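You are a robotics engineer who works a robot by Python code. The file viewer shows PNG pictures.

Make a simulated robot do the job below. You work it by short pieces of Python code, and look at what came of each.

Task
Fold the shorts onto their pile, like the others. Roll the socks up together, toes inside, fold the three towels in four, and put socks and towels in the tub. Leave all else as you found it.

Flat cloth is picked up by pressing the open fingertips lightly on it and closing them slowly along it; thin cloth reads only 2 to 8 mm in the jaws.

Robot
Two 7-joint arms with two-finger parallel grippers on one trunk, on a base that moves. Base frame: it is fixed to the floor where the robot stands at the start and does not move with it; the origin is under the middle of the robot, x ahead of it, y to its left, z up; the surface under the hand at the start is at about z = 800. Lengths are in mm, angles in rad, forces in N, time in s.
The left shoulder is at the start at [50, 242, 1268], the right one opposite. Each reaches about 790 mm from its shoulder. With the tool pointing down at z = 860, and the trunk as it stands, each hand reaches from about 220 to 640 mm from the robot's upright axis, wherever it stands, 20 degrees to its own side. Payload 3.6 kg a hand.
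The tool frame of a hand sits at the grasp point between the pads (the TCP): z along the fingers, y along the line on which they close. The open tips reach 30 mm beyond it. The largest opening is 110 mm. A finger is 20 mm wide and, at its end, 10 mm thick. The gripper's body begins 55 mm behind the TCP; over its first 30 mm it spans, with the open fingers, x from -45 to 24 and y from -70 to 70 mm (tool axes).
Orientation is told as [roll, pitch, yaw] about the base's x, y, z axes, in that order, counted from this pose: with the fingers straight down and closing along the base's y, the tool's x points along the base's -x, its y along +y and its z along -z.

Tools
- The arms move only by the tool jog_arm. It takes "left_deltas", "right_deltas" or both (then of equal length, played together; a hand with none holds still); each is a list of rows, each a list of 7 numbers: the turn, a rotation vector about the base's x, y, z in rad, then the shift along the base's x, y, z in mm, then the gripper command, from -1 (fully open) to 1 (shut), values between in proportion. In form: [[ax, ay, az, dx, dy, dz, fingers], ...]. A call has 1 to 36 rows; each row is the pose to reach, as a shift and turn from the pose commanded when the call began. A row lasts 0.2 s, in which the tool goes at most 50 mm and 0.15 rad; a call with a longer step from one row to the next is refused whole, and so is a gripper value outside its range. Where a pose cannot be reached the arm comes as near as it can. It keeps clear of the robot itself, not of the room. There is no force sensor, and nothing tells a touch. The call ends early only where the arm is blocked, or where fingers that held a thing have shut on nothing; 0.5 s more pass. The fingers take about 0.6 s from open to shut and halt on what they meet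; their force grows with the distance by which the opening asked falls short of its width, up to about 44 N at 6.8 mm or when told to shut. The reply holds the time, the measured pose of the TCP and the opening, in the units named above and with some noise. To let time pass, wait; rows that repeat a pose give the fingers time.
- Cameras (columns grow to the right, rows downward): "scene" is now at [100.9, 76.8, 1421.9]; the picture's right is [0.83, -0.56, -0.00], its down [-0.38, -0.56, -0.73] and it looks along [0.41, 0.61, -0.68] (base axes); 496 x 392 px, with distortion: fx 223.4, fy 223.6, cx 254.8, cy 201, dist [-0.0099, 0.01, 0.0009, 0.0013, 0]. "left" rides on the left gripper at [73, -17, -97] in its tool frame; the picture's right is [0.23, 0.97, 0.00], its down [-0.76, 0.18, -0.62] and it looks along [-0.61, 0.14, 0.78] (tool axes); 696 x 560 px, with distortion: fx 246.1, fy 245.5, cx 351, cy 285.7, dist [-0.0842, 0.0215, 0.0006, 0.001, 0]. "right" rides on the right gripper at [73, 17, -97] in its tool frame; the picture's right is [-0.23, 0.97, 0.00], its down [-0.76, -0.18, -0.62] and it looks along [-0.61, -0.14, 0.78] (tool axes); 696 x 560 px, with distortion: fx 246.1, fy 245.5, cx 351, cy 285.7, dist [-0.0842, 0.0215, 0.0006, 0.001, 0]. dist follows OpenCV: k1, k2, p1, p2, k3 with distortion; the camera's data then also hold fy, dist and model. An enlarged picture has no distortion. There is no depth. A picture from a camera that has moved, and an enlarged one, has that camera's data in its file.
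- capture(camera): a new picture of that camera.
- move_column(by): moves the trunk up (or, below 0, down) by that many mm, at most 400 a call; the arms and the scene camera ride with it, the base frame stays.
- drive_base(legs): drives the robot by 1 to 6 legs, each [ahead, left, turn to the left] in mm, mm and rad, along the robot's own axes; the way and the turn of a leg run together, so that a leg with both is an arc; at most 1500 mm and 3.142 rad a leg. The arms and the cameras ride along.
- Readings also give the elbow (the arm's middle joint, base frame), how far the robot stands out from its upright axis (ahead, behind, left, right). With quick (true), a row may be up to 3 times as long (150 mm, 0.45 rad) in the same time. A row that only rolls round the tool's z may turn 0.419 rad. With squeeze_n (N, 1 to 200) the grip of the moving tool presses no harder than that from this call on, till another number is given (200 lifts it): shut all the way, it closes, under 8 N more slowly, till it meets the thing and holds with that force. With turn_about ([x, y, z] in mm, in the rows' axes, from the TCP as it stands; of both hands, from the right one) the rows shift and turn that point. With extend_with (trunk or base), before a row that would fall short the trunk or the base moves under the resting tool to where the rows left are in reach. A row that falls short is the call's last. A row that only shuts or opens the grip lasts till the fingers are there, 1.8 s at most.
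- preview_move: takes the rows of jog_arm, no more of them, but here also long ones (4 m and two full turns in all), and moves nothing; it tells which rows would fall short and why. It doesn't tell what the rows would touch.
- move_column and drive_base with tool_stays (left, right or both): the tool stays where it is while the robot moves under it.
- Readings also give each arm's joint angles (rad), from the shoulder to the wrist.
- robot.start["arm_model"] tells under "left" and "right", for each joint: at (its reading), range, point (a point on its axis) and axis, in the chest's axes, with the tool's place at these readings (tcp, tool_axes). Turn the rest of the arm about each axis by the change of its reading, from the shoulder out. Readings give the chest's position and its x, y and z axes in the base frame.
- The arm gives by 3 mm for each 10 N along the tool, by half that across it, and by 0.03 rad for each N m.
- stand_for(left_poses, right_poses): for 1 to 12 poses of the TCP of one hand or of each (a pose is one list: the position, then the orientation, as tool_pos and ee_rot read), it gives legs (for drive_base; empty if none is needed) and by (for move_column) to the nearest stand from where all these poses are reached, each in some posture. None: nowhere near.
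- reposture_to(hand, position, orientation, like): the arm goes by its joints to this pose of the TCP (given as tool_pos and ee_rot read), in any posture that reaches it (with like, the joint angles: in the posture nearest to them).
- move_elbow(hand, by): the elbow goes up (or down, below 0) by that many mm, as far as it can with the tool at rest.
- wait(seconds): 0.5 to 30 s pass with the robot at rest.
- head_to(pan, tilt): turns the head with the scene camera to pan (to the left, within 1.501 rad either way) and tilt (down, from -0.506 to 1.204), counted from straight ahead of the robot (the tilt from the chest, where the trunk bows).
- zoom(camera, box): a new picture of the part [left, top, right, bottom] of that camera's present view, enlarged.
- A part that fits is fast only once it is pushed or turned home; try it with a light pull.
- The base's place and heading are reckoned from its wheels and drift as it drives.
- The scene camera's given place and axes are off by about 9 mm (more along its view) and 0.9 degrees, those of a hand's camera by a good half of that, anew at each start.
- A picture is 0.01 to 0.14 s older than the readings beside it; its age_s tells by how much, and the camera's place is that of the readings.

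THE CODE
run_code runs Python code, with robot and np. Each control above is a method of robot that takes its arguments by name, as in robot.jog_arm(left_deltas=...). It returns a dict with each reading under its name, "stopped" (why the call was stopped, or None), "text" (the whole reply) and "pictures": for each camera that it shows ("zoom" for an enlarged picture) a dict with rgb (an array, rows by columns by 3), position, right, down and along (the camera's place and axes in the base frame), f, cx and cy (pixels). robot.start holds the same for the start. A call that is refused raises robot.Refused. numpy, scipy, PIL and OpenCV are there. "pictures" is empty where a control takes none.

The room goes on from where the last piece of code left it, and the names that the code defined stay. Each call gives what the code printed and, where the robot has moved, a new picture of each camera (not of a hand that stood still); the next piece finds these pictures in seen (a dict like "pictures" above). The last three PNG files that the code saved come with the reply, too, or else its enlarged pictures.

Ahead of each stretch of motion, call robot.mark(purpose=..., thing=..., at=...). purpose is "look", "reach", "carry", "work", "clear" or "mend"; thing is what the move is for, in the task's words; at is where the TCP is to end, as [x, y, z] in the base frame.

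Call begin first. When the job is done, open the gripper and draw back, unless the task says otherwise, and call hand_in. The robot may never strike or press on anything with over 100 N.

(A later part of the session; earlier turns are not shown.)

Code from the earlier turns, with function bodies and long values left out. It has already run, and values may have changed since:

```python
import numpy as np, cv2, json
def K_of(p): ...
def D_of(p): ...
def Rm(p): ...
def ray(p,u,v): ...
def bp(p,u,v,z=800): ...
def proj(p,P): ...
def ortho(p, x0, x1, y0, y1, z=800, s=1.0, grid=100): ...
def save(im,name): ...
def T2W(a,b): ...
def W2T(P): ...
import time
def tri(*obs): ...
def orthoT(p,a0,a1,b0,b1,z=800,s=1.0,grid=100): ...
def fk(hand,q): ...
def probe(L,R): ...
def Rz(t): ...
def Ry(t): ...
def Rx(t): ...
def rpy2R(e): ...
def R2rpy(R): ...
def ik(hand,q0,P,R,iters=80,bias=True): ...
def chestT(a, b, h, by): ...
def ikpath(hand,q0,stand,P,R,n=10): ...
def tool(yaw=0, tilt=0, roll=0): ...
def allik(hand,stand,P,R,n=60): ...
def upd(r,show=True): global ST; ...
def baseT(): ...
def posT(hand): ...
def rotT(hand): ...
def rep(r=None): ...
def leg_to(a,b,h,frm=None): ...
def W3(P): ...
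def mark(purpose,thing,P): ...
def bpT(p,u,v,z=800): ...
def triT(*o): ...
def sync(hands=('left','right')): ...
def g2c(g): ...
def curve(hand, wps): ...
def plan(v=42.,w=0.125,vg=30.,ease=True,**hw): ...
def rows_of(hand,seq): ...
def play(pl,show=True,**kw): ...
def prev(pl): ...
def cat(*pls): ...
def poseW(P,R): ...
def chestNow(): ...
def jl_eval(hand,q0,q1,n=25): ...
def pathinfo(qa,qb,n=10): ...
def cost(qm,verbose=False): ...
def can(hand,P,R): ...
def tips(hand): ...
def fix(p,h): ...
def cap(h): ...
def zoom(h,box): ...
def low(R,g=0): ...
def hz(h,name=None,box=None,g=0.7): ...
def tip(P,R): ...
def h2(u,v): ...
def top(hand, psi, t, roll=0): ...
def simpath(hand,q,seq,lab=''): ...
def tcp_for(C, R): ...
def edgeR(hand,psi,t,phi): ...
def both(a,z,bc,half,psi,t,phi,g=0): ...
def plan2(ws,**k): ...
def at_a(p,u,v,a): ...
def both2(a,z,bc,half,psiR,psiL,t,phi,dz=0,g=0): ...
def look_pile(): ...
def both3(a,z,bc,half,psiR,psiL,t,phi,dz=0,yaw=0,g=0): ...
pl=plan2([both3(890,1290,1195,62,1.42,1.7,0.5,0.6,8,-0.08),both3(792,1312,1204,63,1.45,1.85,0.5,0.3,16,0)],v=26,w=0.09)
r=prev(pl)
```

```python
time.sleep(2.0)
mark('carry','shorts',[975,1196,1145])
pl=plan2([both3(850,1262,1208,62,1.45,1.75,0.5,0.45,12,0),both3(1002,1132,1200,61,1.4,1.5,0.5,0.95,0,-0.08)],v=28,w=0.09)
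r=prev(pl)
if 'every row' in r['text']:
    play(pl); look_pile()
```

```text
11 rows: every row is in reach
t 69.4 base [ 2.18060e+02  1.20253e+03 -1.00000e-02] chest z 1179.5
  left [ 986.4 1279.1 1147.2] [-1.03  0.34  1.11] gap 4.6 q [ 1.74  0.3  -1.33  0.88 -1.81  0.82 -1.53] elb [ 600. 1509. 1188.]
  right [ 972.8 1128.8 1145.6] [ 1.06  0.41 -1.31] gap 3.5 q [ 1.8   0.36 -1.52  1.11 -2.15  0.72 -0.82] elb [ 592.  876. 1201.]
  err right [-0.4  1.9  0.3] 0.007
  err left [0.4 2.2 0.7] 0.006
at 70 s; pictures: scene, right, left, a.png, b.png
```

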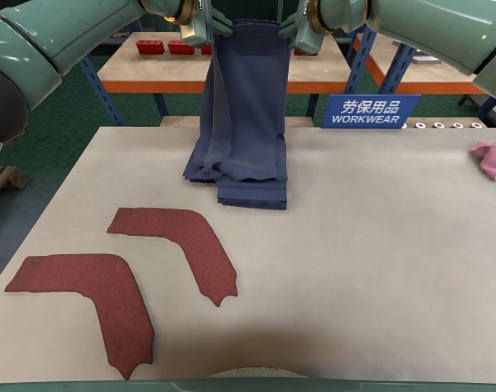

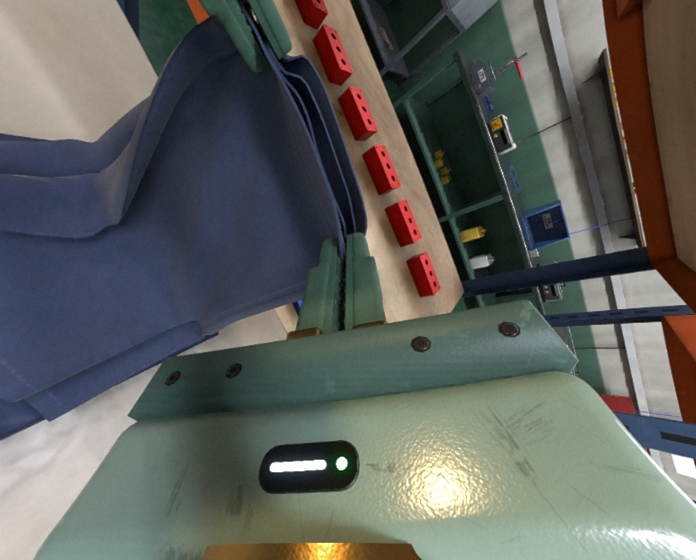

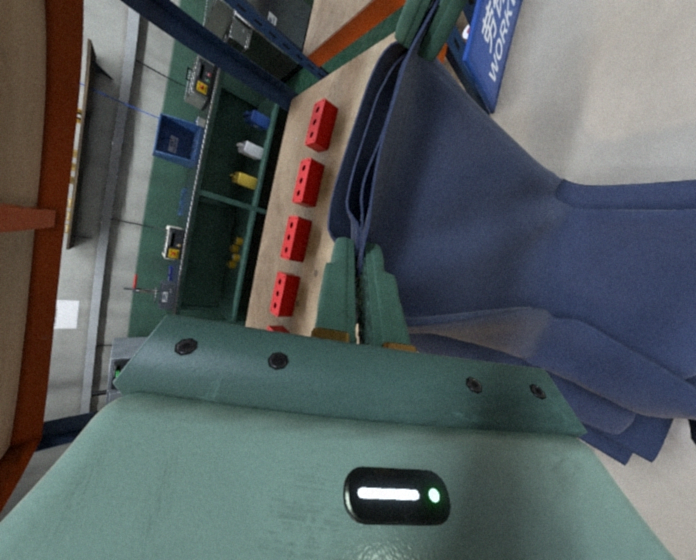

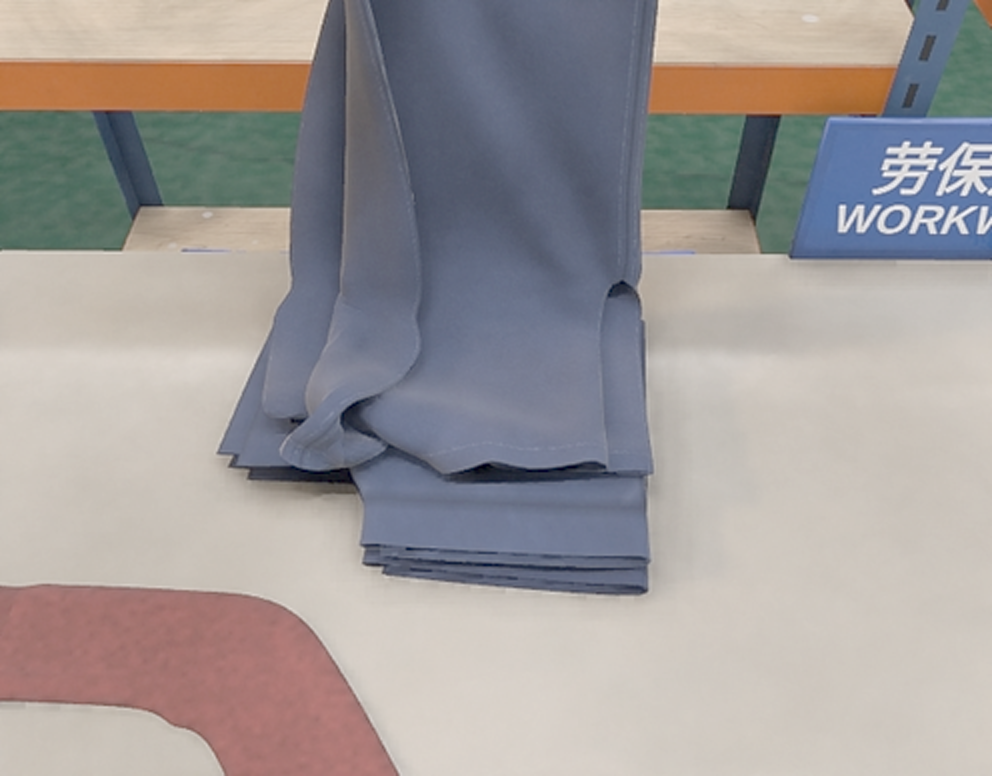

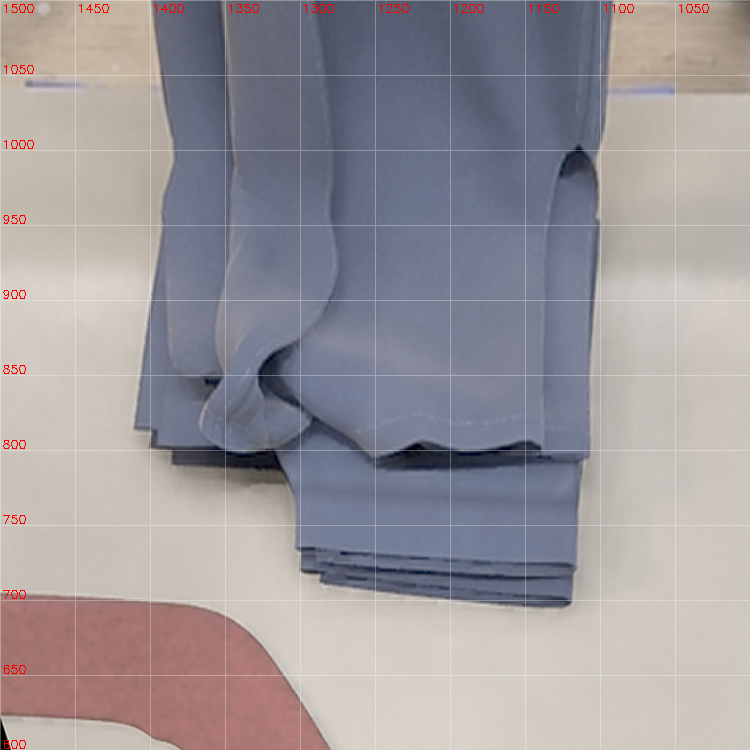

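```python
mark('mend','shorts',[770,1204,1325])
pl=plan2([both3(900,1265,1203,62,1.42,1.7,0.5,0.6,8,-0.04),both3(815,1308,1204,63,1.45,1.85,0.5,0.35,14,-0.04),both3(772,1304,1204,63,1.45,1.85,0.5,0.3,14,-0.06)],v=24,w=0.09)
r=prev(pl)
if 'every row' in r['text']:
    play(pl); time.sleep(2.2)
    z=zoom('scene',[110,0,400,250]); im=np.clip((z['rgb']/255.)**0.55*255,0,255).astype(np.uint8); save(cv2.resize(im,None,fx=2,fy=2,interpolation=cv2.INTER_CUBIC),'a.png')
    hz('right',box=[180,0,460,300],g=0.55); hz('left',box=[260,30,520,350],g=0.55)
```

```text
15 rows: every row is in reach
t 73.0 base [ 2.18060e+02  1.20253e+03 -1.00000e-02] chest z 1179.4
  left [ 771.6 1282.3 1324.8] [-0.32  0.4   1.09] gap 4.6 q [ 2.31  0.34 -1.52  0.96 -1.61  2.01 -1.84] elb [ 547. 1518. 1345.]
  right [ 756.8 1130.1 1335.9] [ 0.35  0.51 -1.58] gap 3.5 q [ 2.34  0.45 -1.48  1.29 -1.66  1.72 -1.03] elb [ 529.  850. 1348.]
  err right [-1.2  2.7  0.3] 0.008
  err left [-1.   1.3  1.5] 0.009
at 76 s; pictures: scene, right, left, a.png, right_z.png, left_z.png
```

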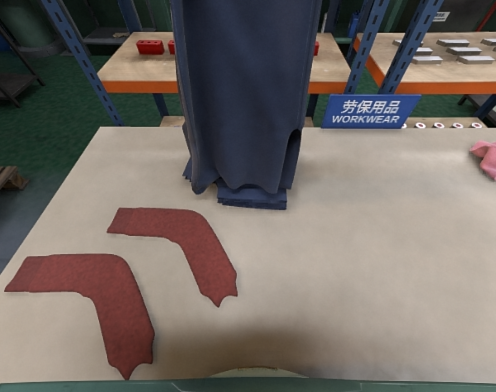

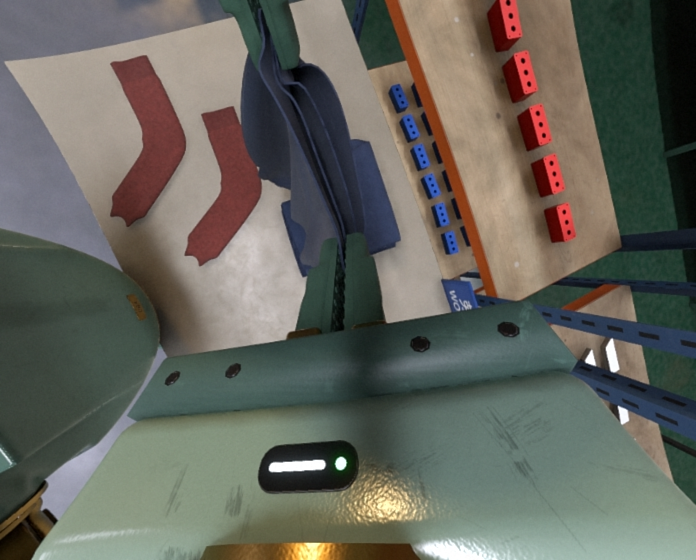

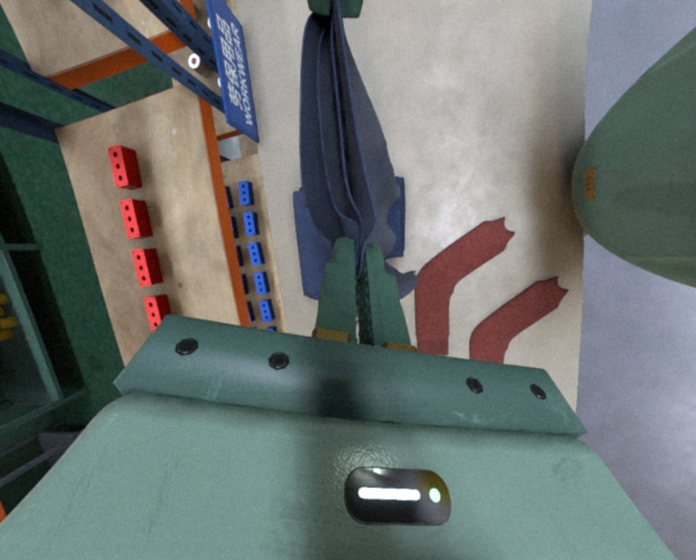

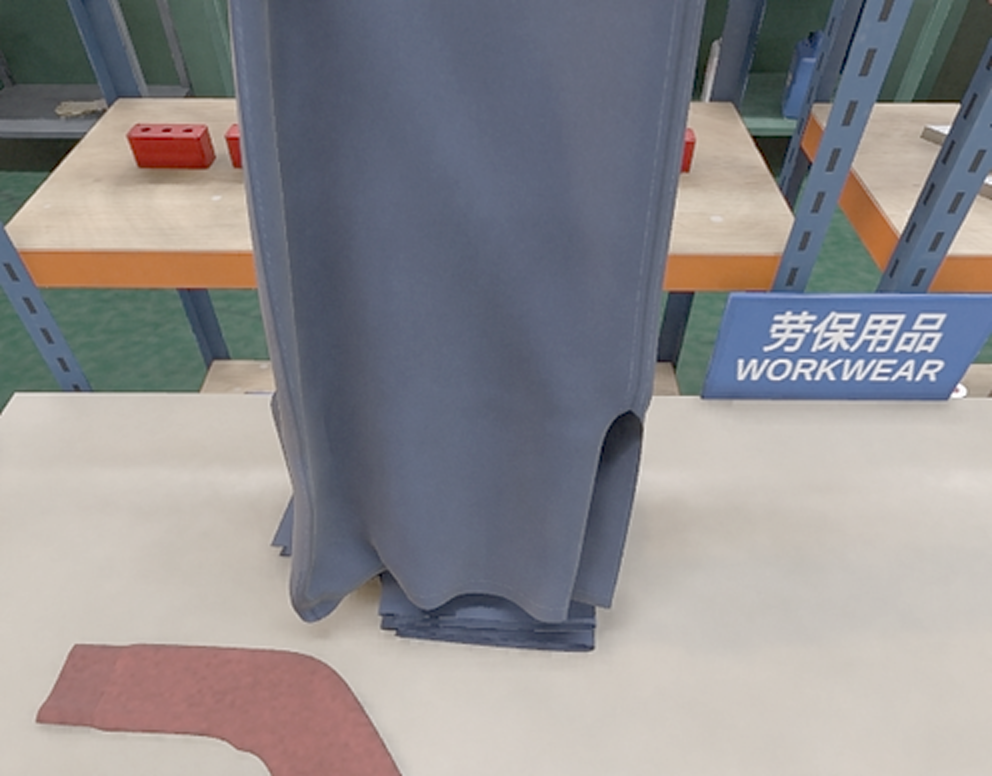

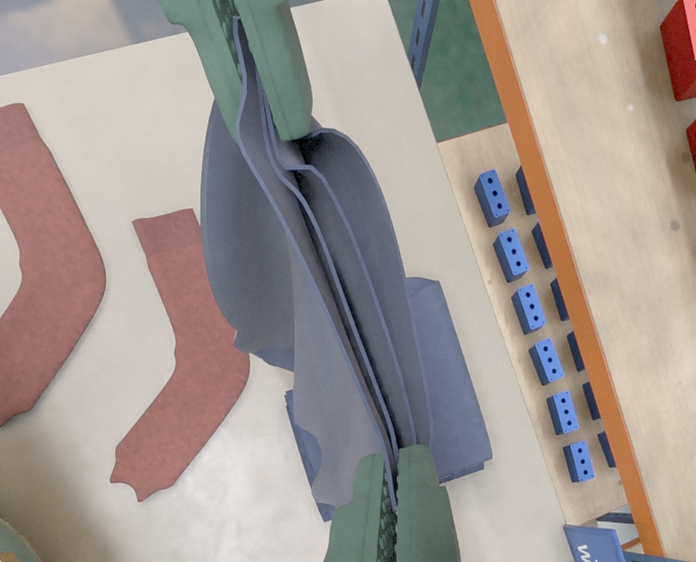

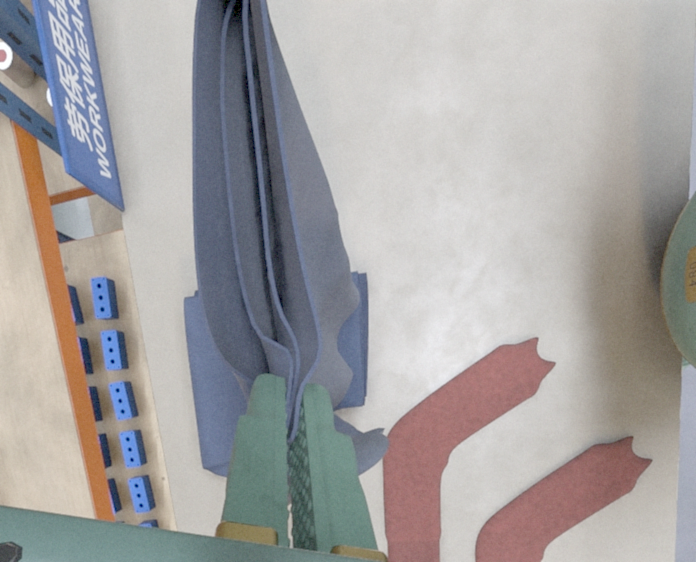

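```python
mark('carry','shorts',[965,1206,1140])
pl=plan2([both3(828,1262,1208,62,1.45,1.72,0.5,0.45,9,-0.04),both3(915,1185,1209,61,1.42,1.58,0.5,0.72,4,-0.03)],v=28,w=0.09)
r=prev(pl)
if 'every row' in r['text']:
    play(pl); look_pile()
```

```text
8 rows: every row is in reach
t 78.5 base [ 2.18060e+02  1.20253e+03 -1.00000e-02] chest z 1180.8
  left [ 900.1 1287.8 1203.3] [-0.78  0.37  1.19] gap 4.6 q [ 1.92  0.46 -1.38  1.22 -1.89  1.22 -1.34] elb [ 580. 1556. 1239.]
  right [ 893.2 1136.4 1205.1] [ 0.82  0.46 -1.36] gap 3.5 q [ 1.98  0.45 -1.51  1.33 -1.97  1.08 -0.9 ] elb [ 573.  849. 1254.]
  err right [-0.6  2.  -0.3] 0.003
  err left [0.1 2.9 0.4] 0.006
at 79 s; pictures: scene, right, left, a.png, b.png
```

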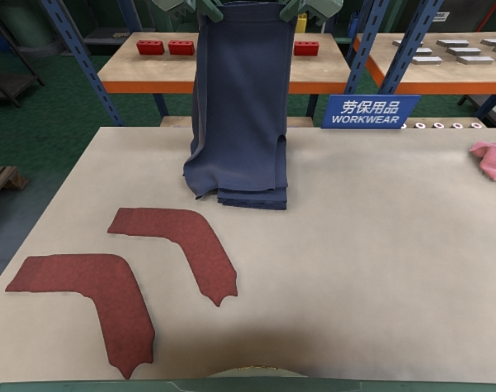

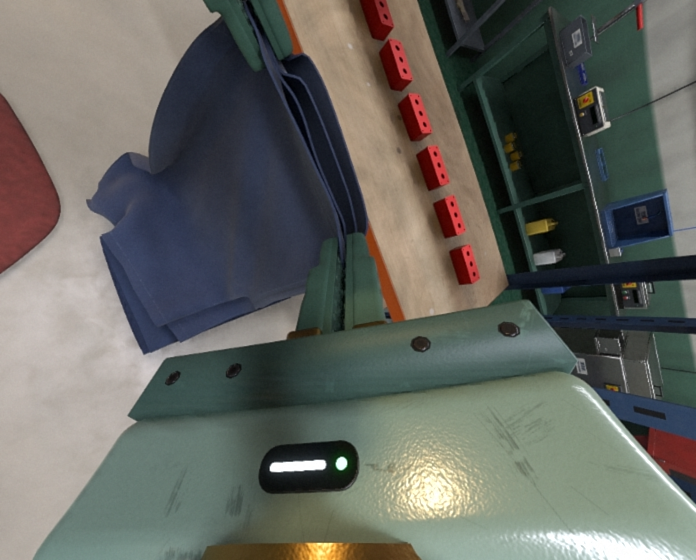

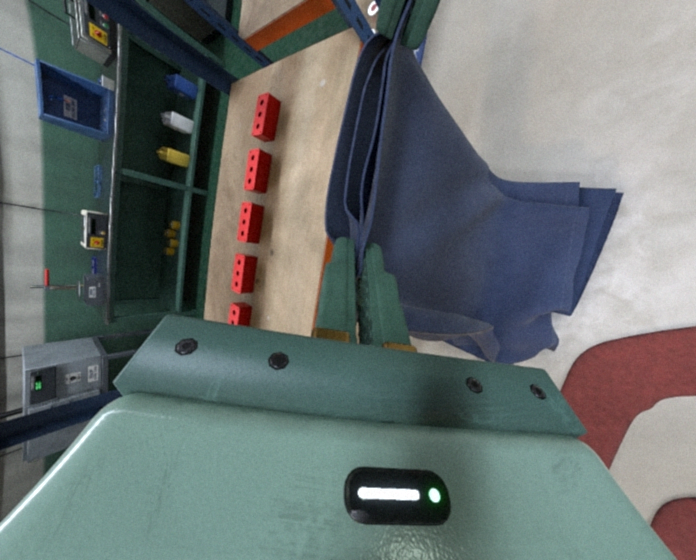

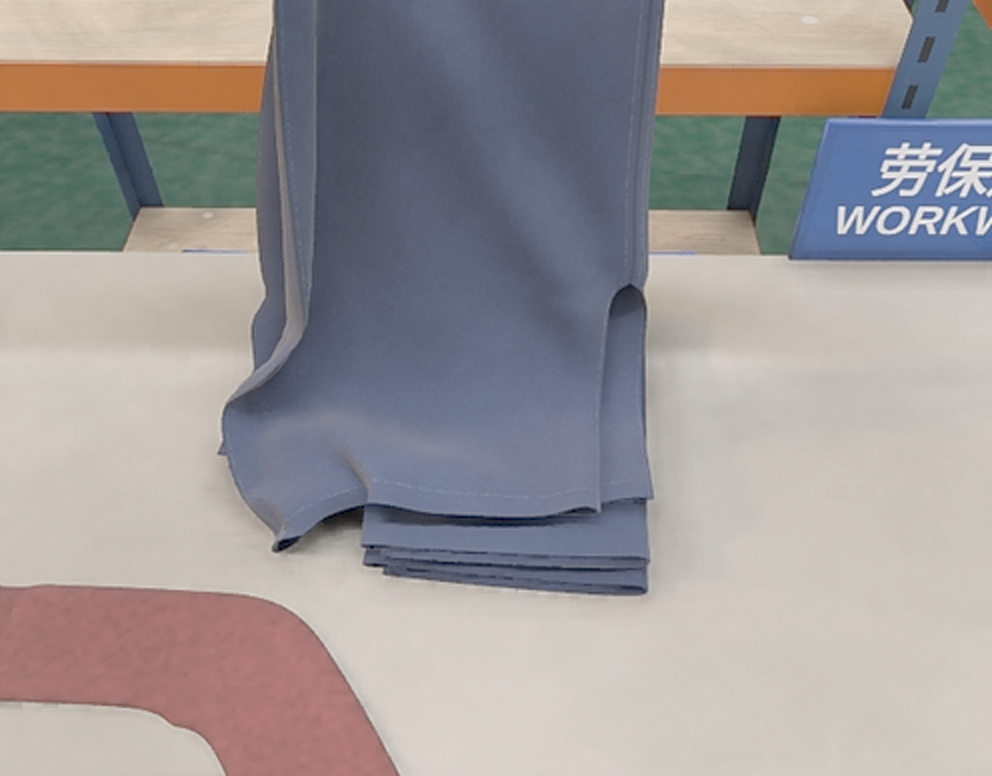

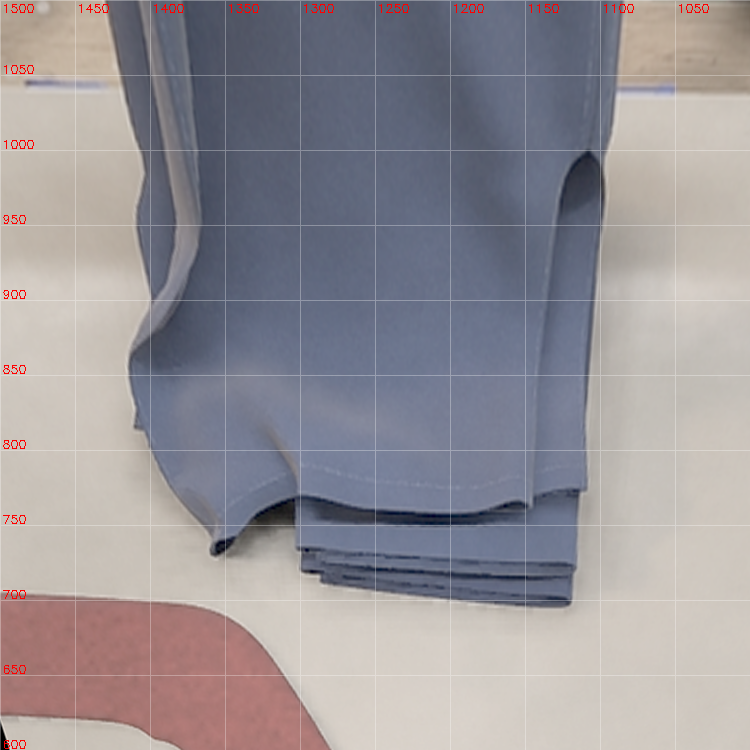

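```python
mark('carry','shorts',[985,1204,1170])
pl=plan2([both3(965,1160,1208,61,1.41,1.52,0.5,0.85,0,-0.04),both3(1008,1158,1204,61,1.4,1.5,0.5,0.97,-6,-0.07)],v=24,w=0.09)
r=prev(pl)
if 'every row' in r['text']:
    play(pl); look_pile()
```

```text
6 rows: every row is in reach
t 80.7 base [ 2.18060e+02  1.20253e+03 -1.00000e-02] chest z 1180.8
  left [ 991.  1283.5 1175.2] [-1.05  0.33  1.11] gap 4.6 q [ 1.76  0.28 -1.28  0.83 -1.84  0.86 -1.58] elb [ 600. 1503. 1198.]
  right [ 978.5 1132.5 1167.5] [ 1.08  0.4  -1.3 ] gap 3.5 q [ 1.82  0.33 -1.49  1.06 -2.12  0.74 -0.88] elb [ 593.  886. 1210.]
  err right [-1.2  1.9 -0.4] 0.003
  err left [-0.   2.8  0.2] 0.003
at 81 s; pictures: scene, right, left, a.png, b.png
```

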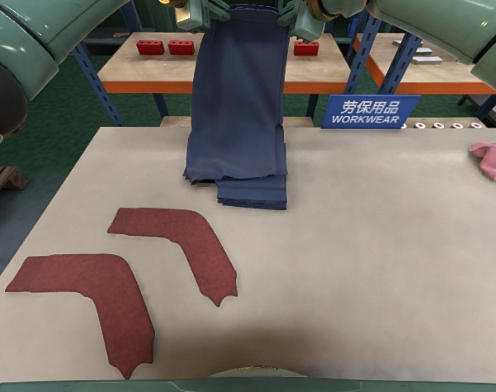

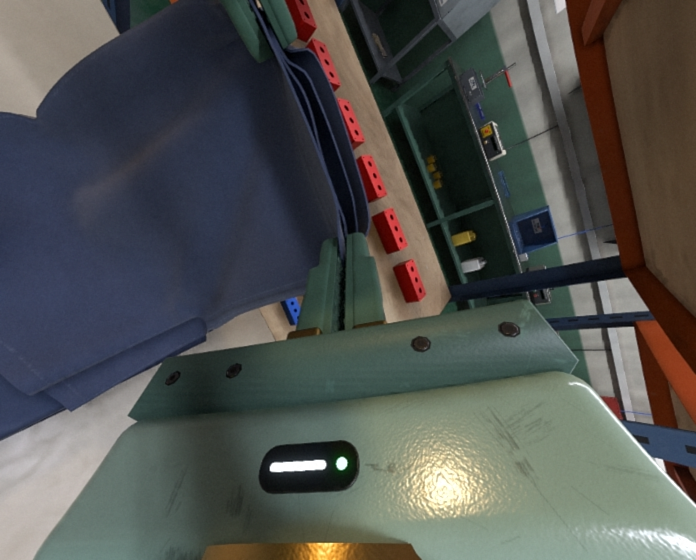

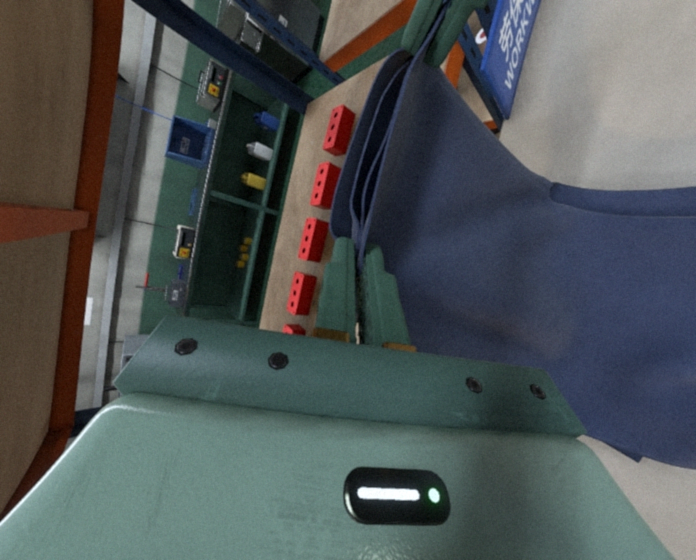

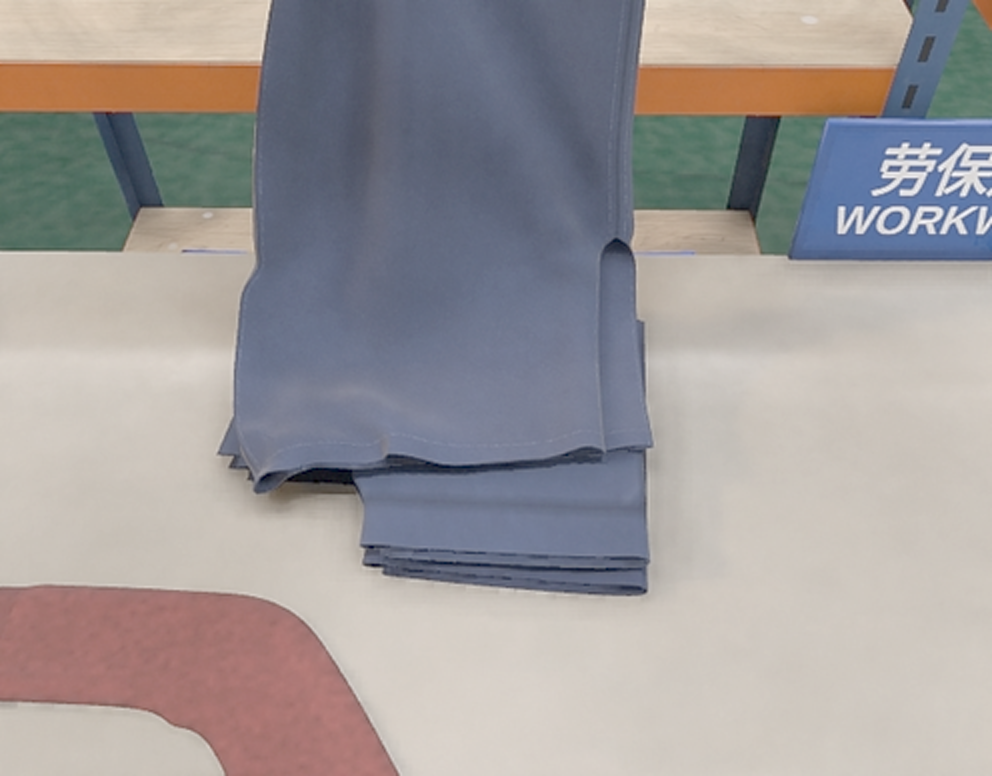

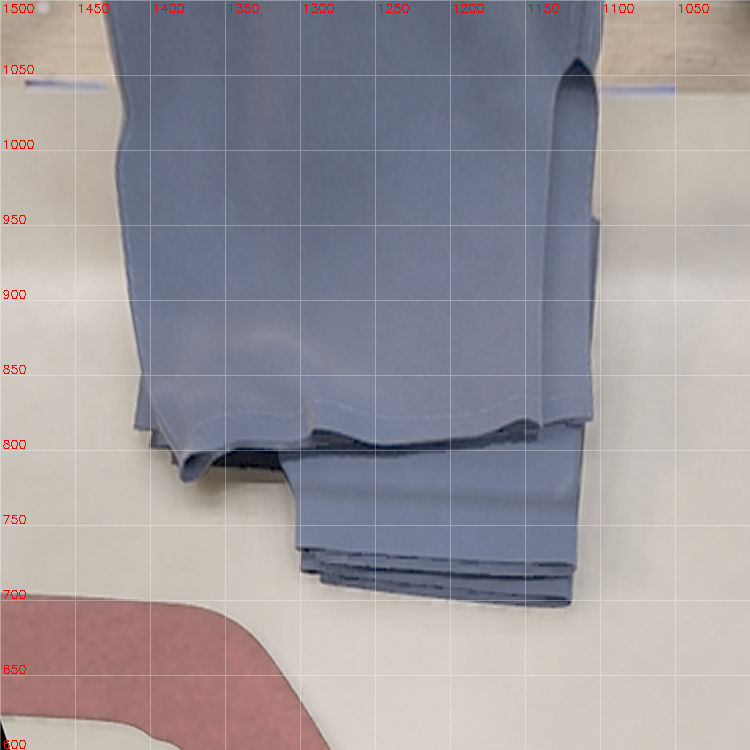

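```python
mark('work','shorts',[745,1206,876])
pl=plan2([both3(995,1095,1204,61,1.4,1.5,0.5,0.95,0,-0.04),both3(895,1000,1206,61,1.42,1.5,0.5,0.9,0,-0.03),both3(805,905,1208,61,1.45,1.5,0.5,0.8,0,-0.03),both3(766,860,1208,61,1.45,1.5,0.5,0.75,0,-0.03)],v=30,w=0.09)
r=prev(pl)
if 'every row' in r['text']:
    play(pl); look_pile()
```

```text
15 rows: every row is in reach
t 86.3 base [ 2.18060e+02  1.20253e+03 -1.00000e-02] chest z 1179.2
  left [ 749.5 1286.7  879.2] [-0.84  0.41  1.23] gap 4.6 q [ 0.88  0.7  -1.12  1.94 -2.88  0.94 -0.75] elb [ 473. 1624.  993.]
  right [ 743.9 1135.4  878.2] [ 0.85  0.43 -1.32] gap 3.5 q [ 1.78  0.5  -2.29  1.95  0.25 -0.83 -2.07] elb [ 575.  828. 1174.]
  err right [-0.6  2.   0.1] 0.007
  err left [-0.1  2.8  0.6] 0.009
at 86 s; pictures: scene, right, left, a.png, b.png
```

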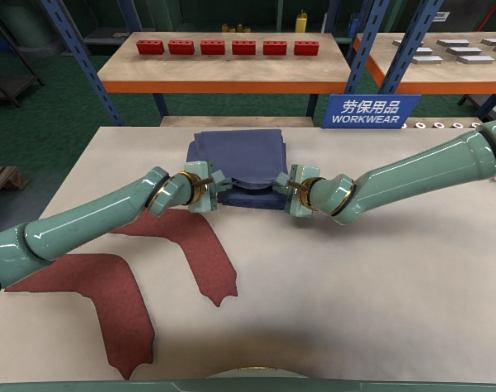

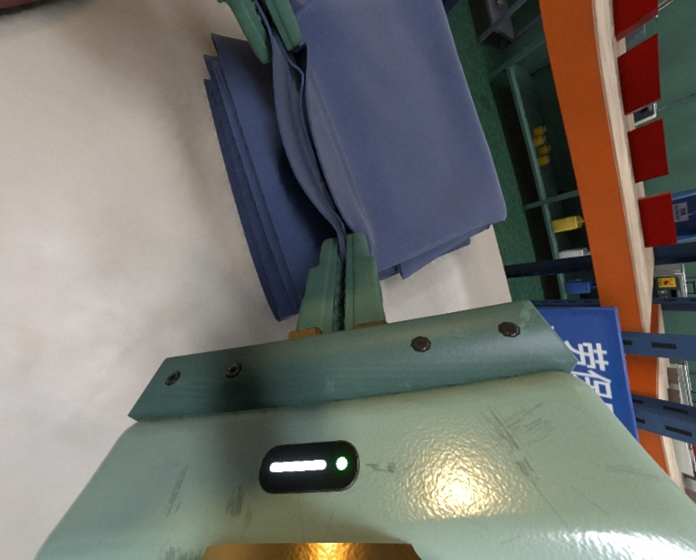

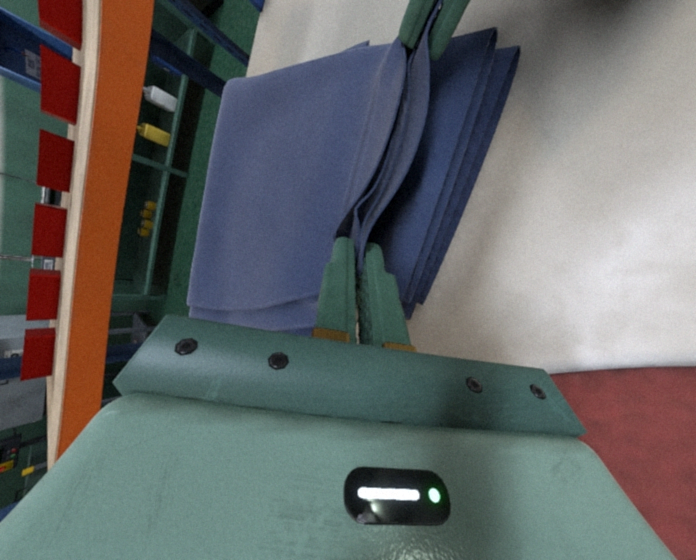

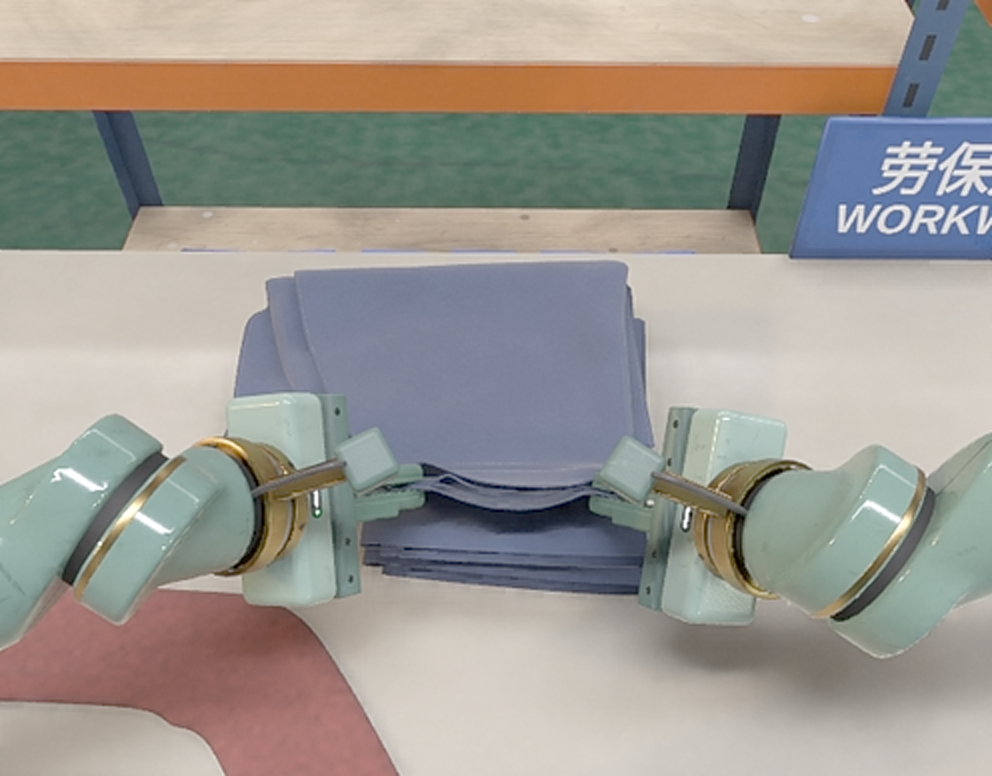

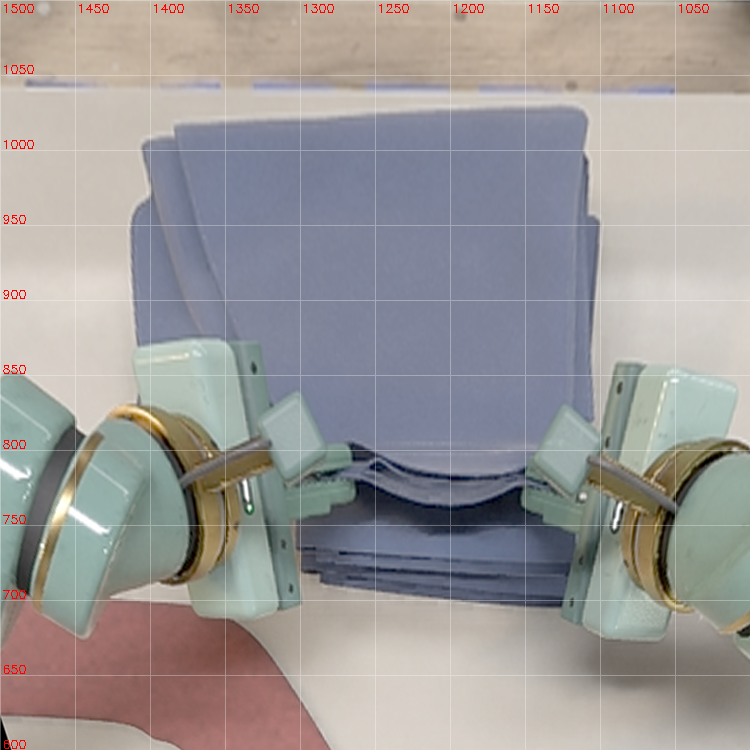

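```python
mark('clear','shorts',[660,1206,950])
w1=both3(755,858,1207,61,1.45,1.5,0.5,0.72,0,-0.02,g=0)
w2=both3(753,858,1207,62,1.45,1.5,0.5,0.72,0,-0.02,g=24)
w3=both3(705,872,1207,90,1.45,1.5,0.5,0.6,0,-0.02,g=24)
w4=both3(670,930,1207,130,1.45,1.5,0.4,0.3,0,-0.02,g=30)
pl=plan2([w1,w2,w3,w4],v=24,w=0.1,vg=12)
r=prev(pl)
if 'every row' in r['text']:
    play(pl); look_pile()
```

```text
10 rows: left hand would fall short: row 1, 2, 3 (row 1: joint 5 at its end (1 is at the shoulder); short by 10.0 mm and 0.017 rad; another posture of the arm reaches the last pose; with extend_with the robot looks for a place from which the rows are in reach)
at 86 s; pictures: scene
```

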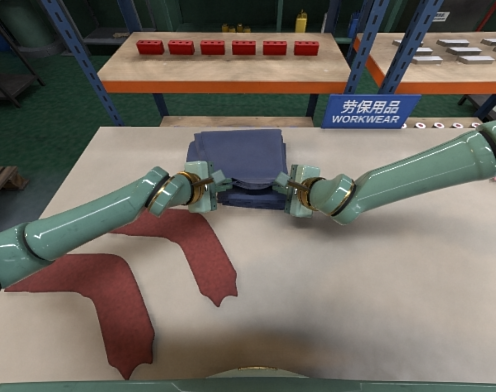

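```python
w1=both3(755,856,1207,61,1.47,1.53,0.5,0.62,0,-0.02,g=0)
w2=both3(753,856,1207,62,1.47,1.53,0.5,0.6,0,-0.02,g=24)
w3=both3(708,868,1207,88,1.47,1.55,0.5,0.45,0,-0.02,g=24)
w4=both3(670,930,1207,130,1.45,1.55,0.4,0.2,0,-0.02,g=30)
pl=plan2([w1,w2,w3,w4],v=24,w=0.1,vg=12)
r=prev(pl)
if 'every row' in r['text']:
    play(pl); look_pile()
```

```text
11 rows: every row is in reach
t 89.9 base [ 2.18060e+02  1.20253e+03 -1.00000e-02] chest z 1178.7
  left [ 667.5 1350.9  956.5] [-0.22  0.4   1.48] gap 30.7 q [ 1.22  0.91 -1.14  2.13 -2.27  1.54 -0.93] elb [ 487. 1673. 1084.]
  right [ 659.9 1067.2  956.4] [ 0.22  0.42 -1.62] gap 29.0 q [ 2.38  0.58 -2.56  2.18  1.58 -0.44 -3.01] elb [ 519.  800. 1319.]
  err right [-0.4  1.6 -0.4] 0.006
  err left [ 0.4  2.1 -0.5] 0.006
at 90 s; pictures: scene, right, left, a.png, b.png
```

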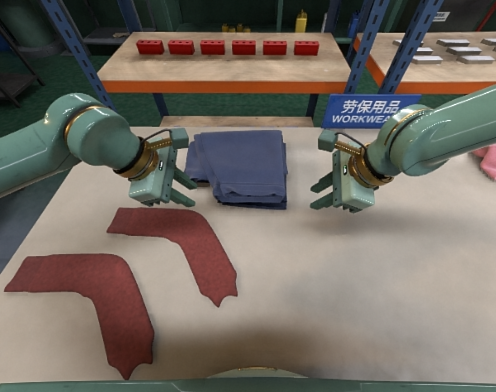

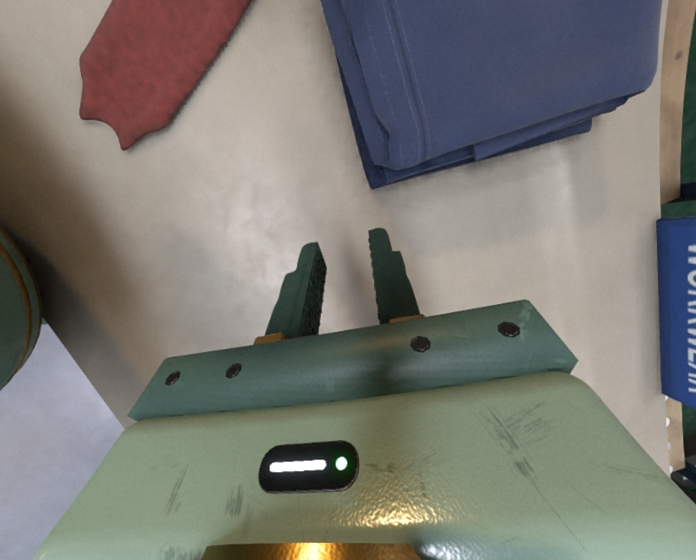

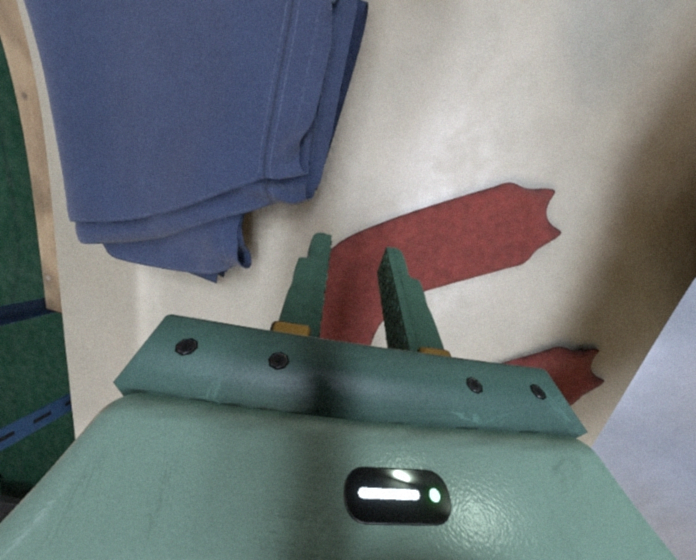

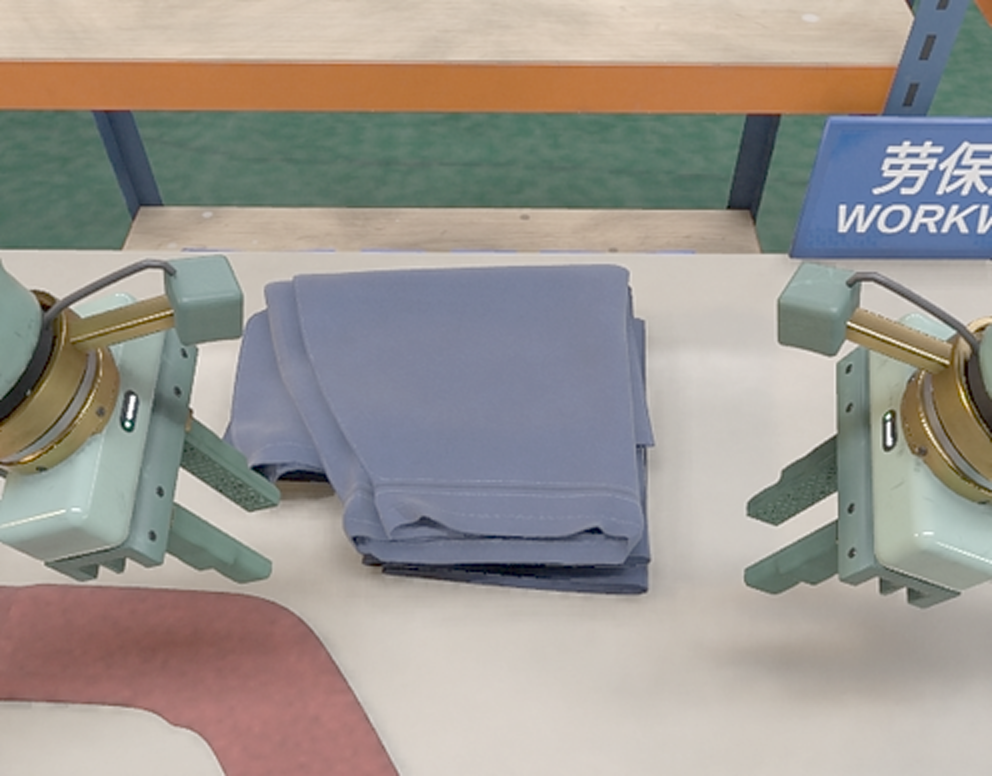

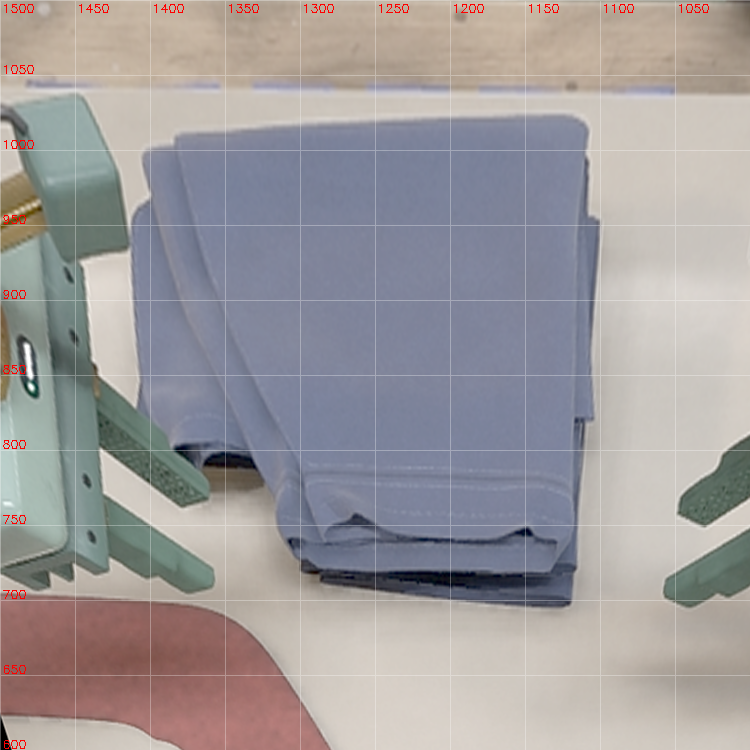

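```python
z=zoom('scene',[0,185,260,392]); ZS=z
save(orthoT(z,300,780,1180,1800,z=803,s=1.6,grid=50),'a.png')
zl=zoom('left',[300,150,620,410]); save(zl['rgb'],'b.png')
zr=zoom('right',[50,0,270,177]); save(zr['rgb'],'c.png')
cl=cap('left'); cr=cap('right'); c=cap('scene')
print(triT((cl,561,234),(cr,80,118),(c,219,307)),triT((cl,555,190),(cr,124,150),(c,238,296)))
```

```text
(array([ 472.3, 1280.1,  799.7]), array([2.1, 1.2, 2.9])) (array([ 494.9, 1240.6,  799.5]), array([1.4, 2.6, 2.7]))
at 90 s; pictures: a.png, b.png, c.png
```

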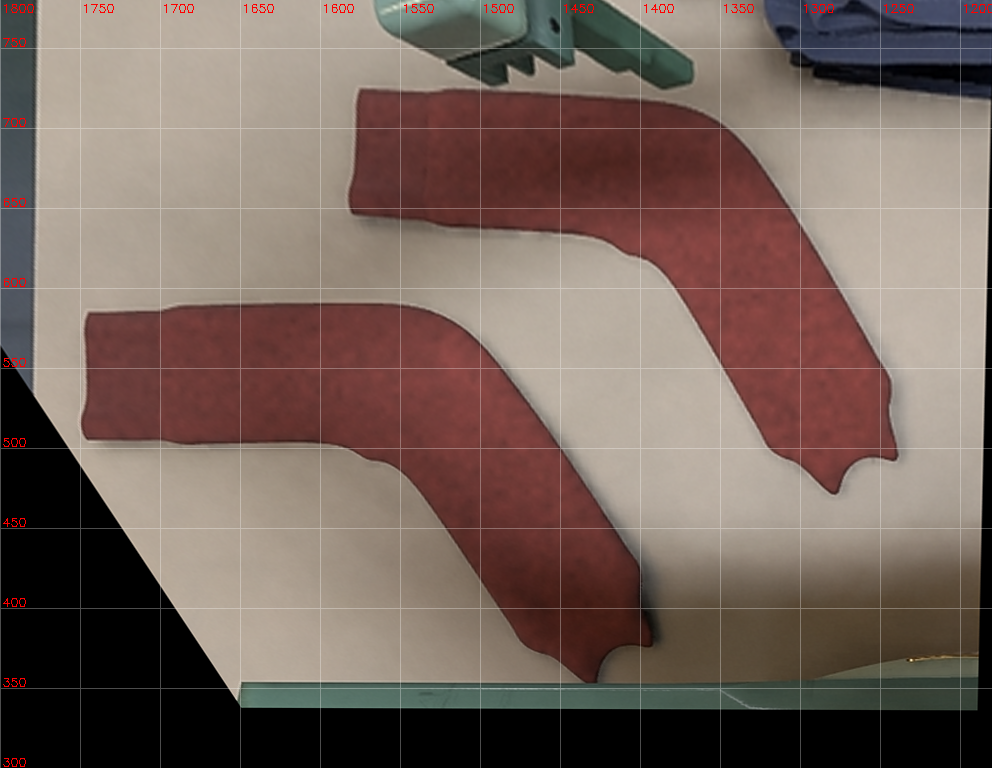

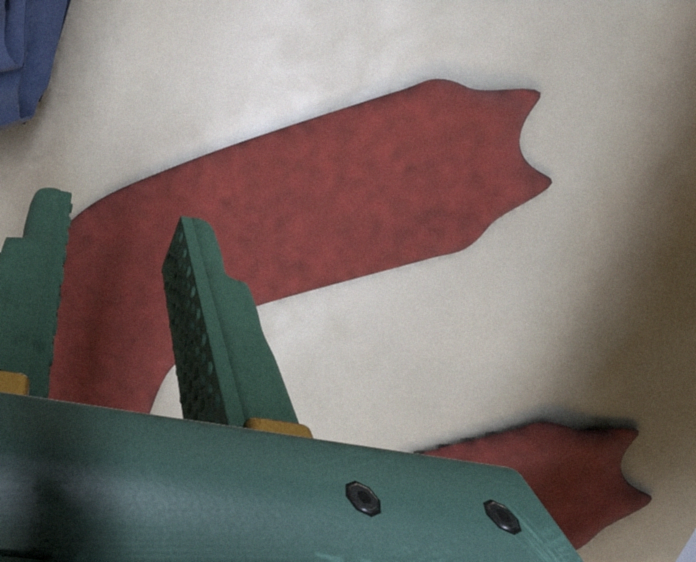

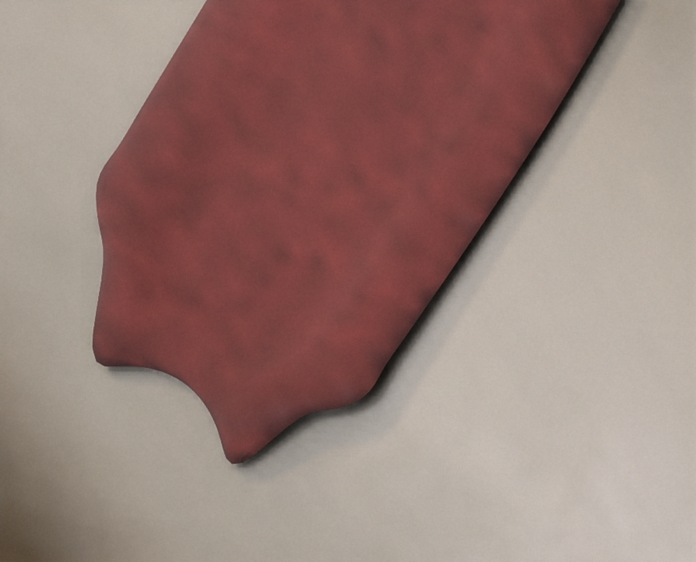

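```python
mark('reach','socks',[385,1425,830])
r=upd(robot.drive_base(legs=[leg_to(80,1400,0.0)])); sync()
c=cap('scene'); z=zoom('scene',[80,110,380,330]); ZS=z
save(orthoT(z,300,780,1180,1800,z=803,s=1.6,grid=50),'a.png')
Rtoe=tool(0.61+np.pi/2-2*np.pi); Rcuf=tool(np.pi)
pl=plan(right=[([470,1310,950],tool(-2.9,-0.15),45),([382,1423,880],Rtoe,52)],left=[([540,1650,940],tool(2.3,-0.15),45),([545,1730,880],Rcuf,52)],w=0.14)
r=prev(pl)
```

```text
t 92.4 base [ 7.61600e+01  1.40319e+03 -1.00000e-02] chest z 1178.6
  left [ 527.8 1551.3  956.8] [-0.22  0.4   1.48] gap 30.7 q [ 1.22  0.91 -1.14  2.13 -2.27  1.54 -0.93] elb [ 348. 1874. 1084.]
  right [ 519.7 1268.   956.7] [ 0.22  0.42 -1.62] gap 29.0 q [ 2.38  0.58 -2.56  2.18  1.58 -0.44 -3.01] elb [ 379. 1001. 1320.]
19 rows: every row is in reach
at 92 s; pictures: scene, right, left, a.png
```

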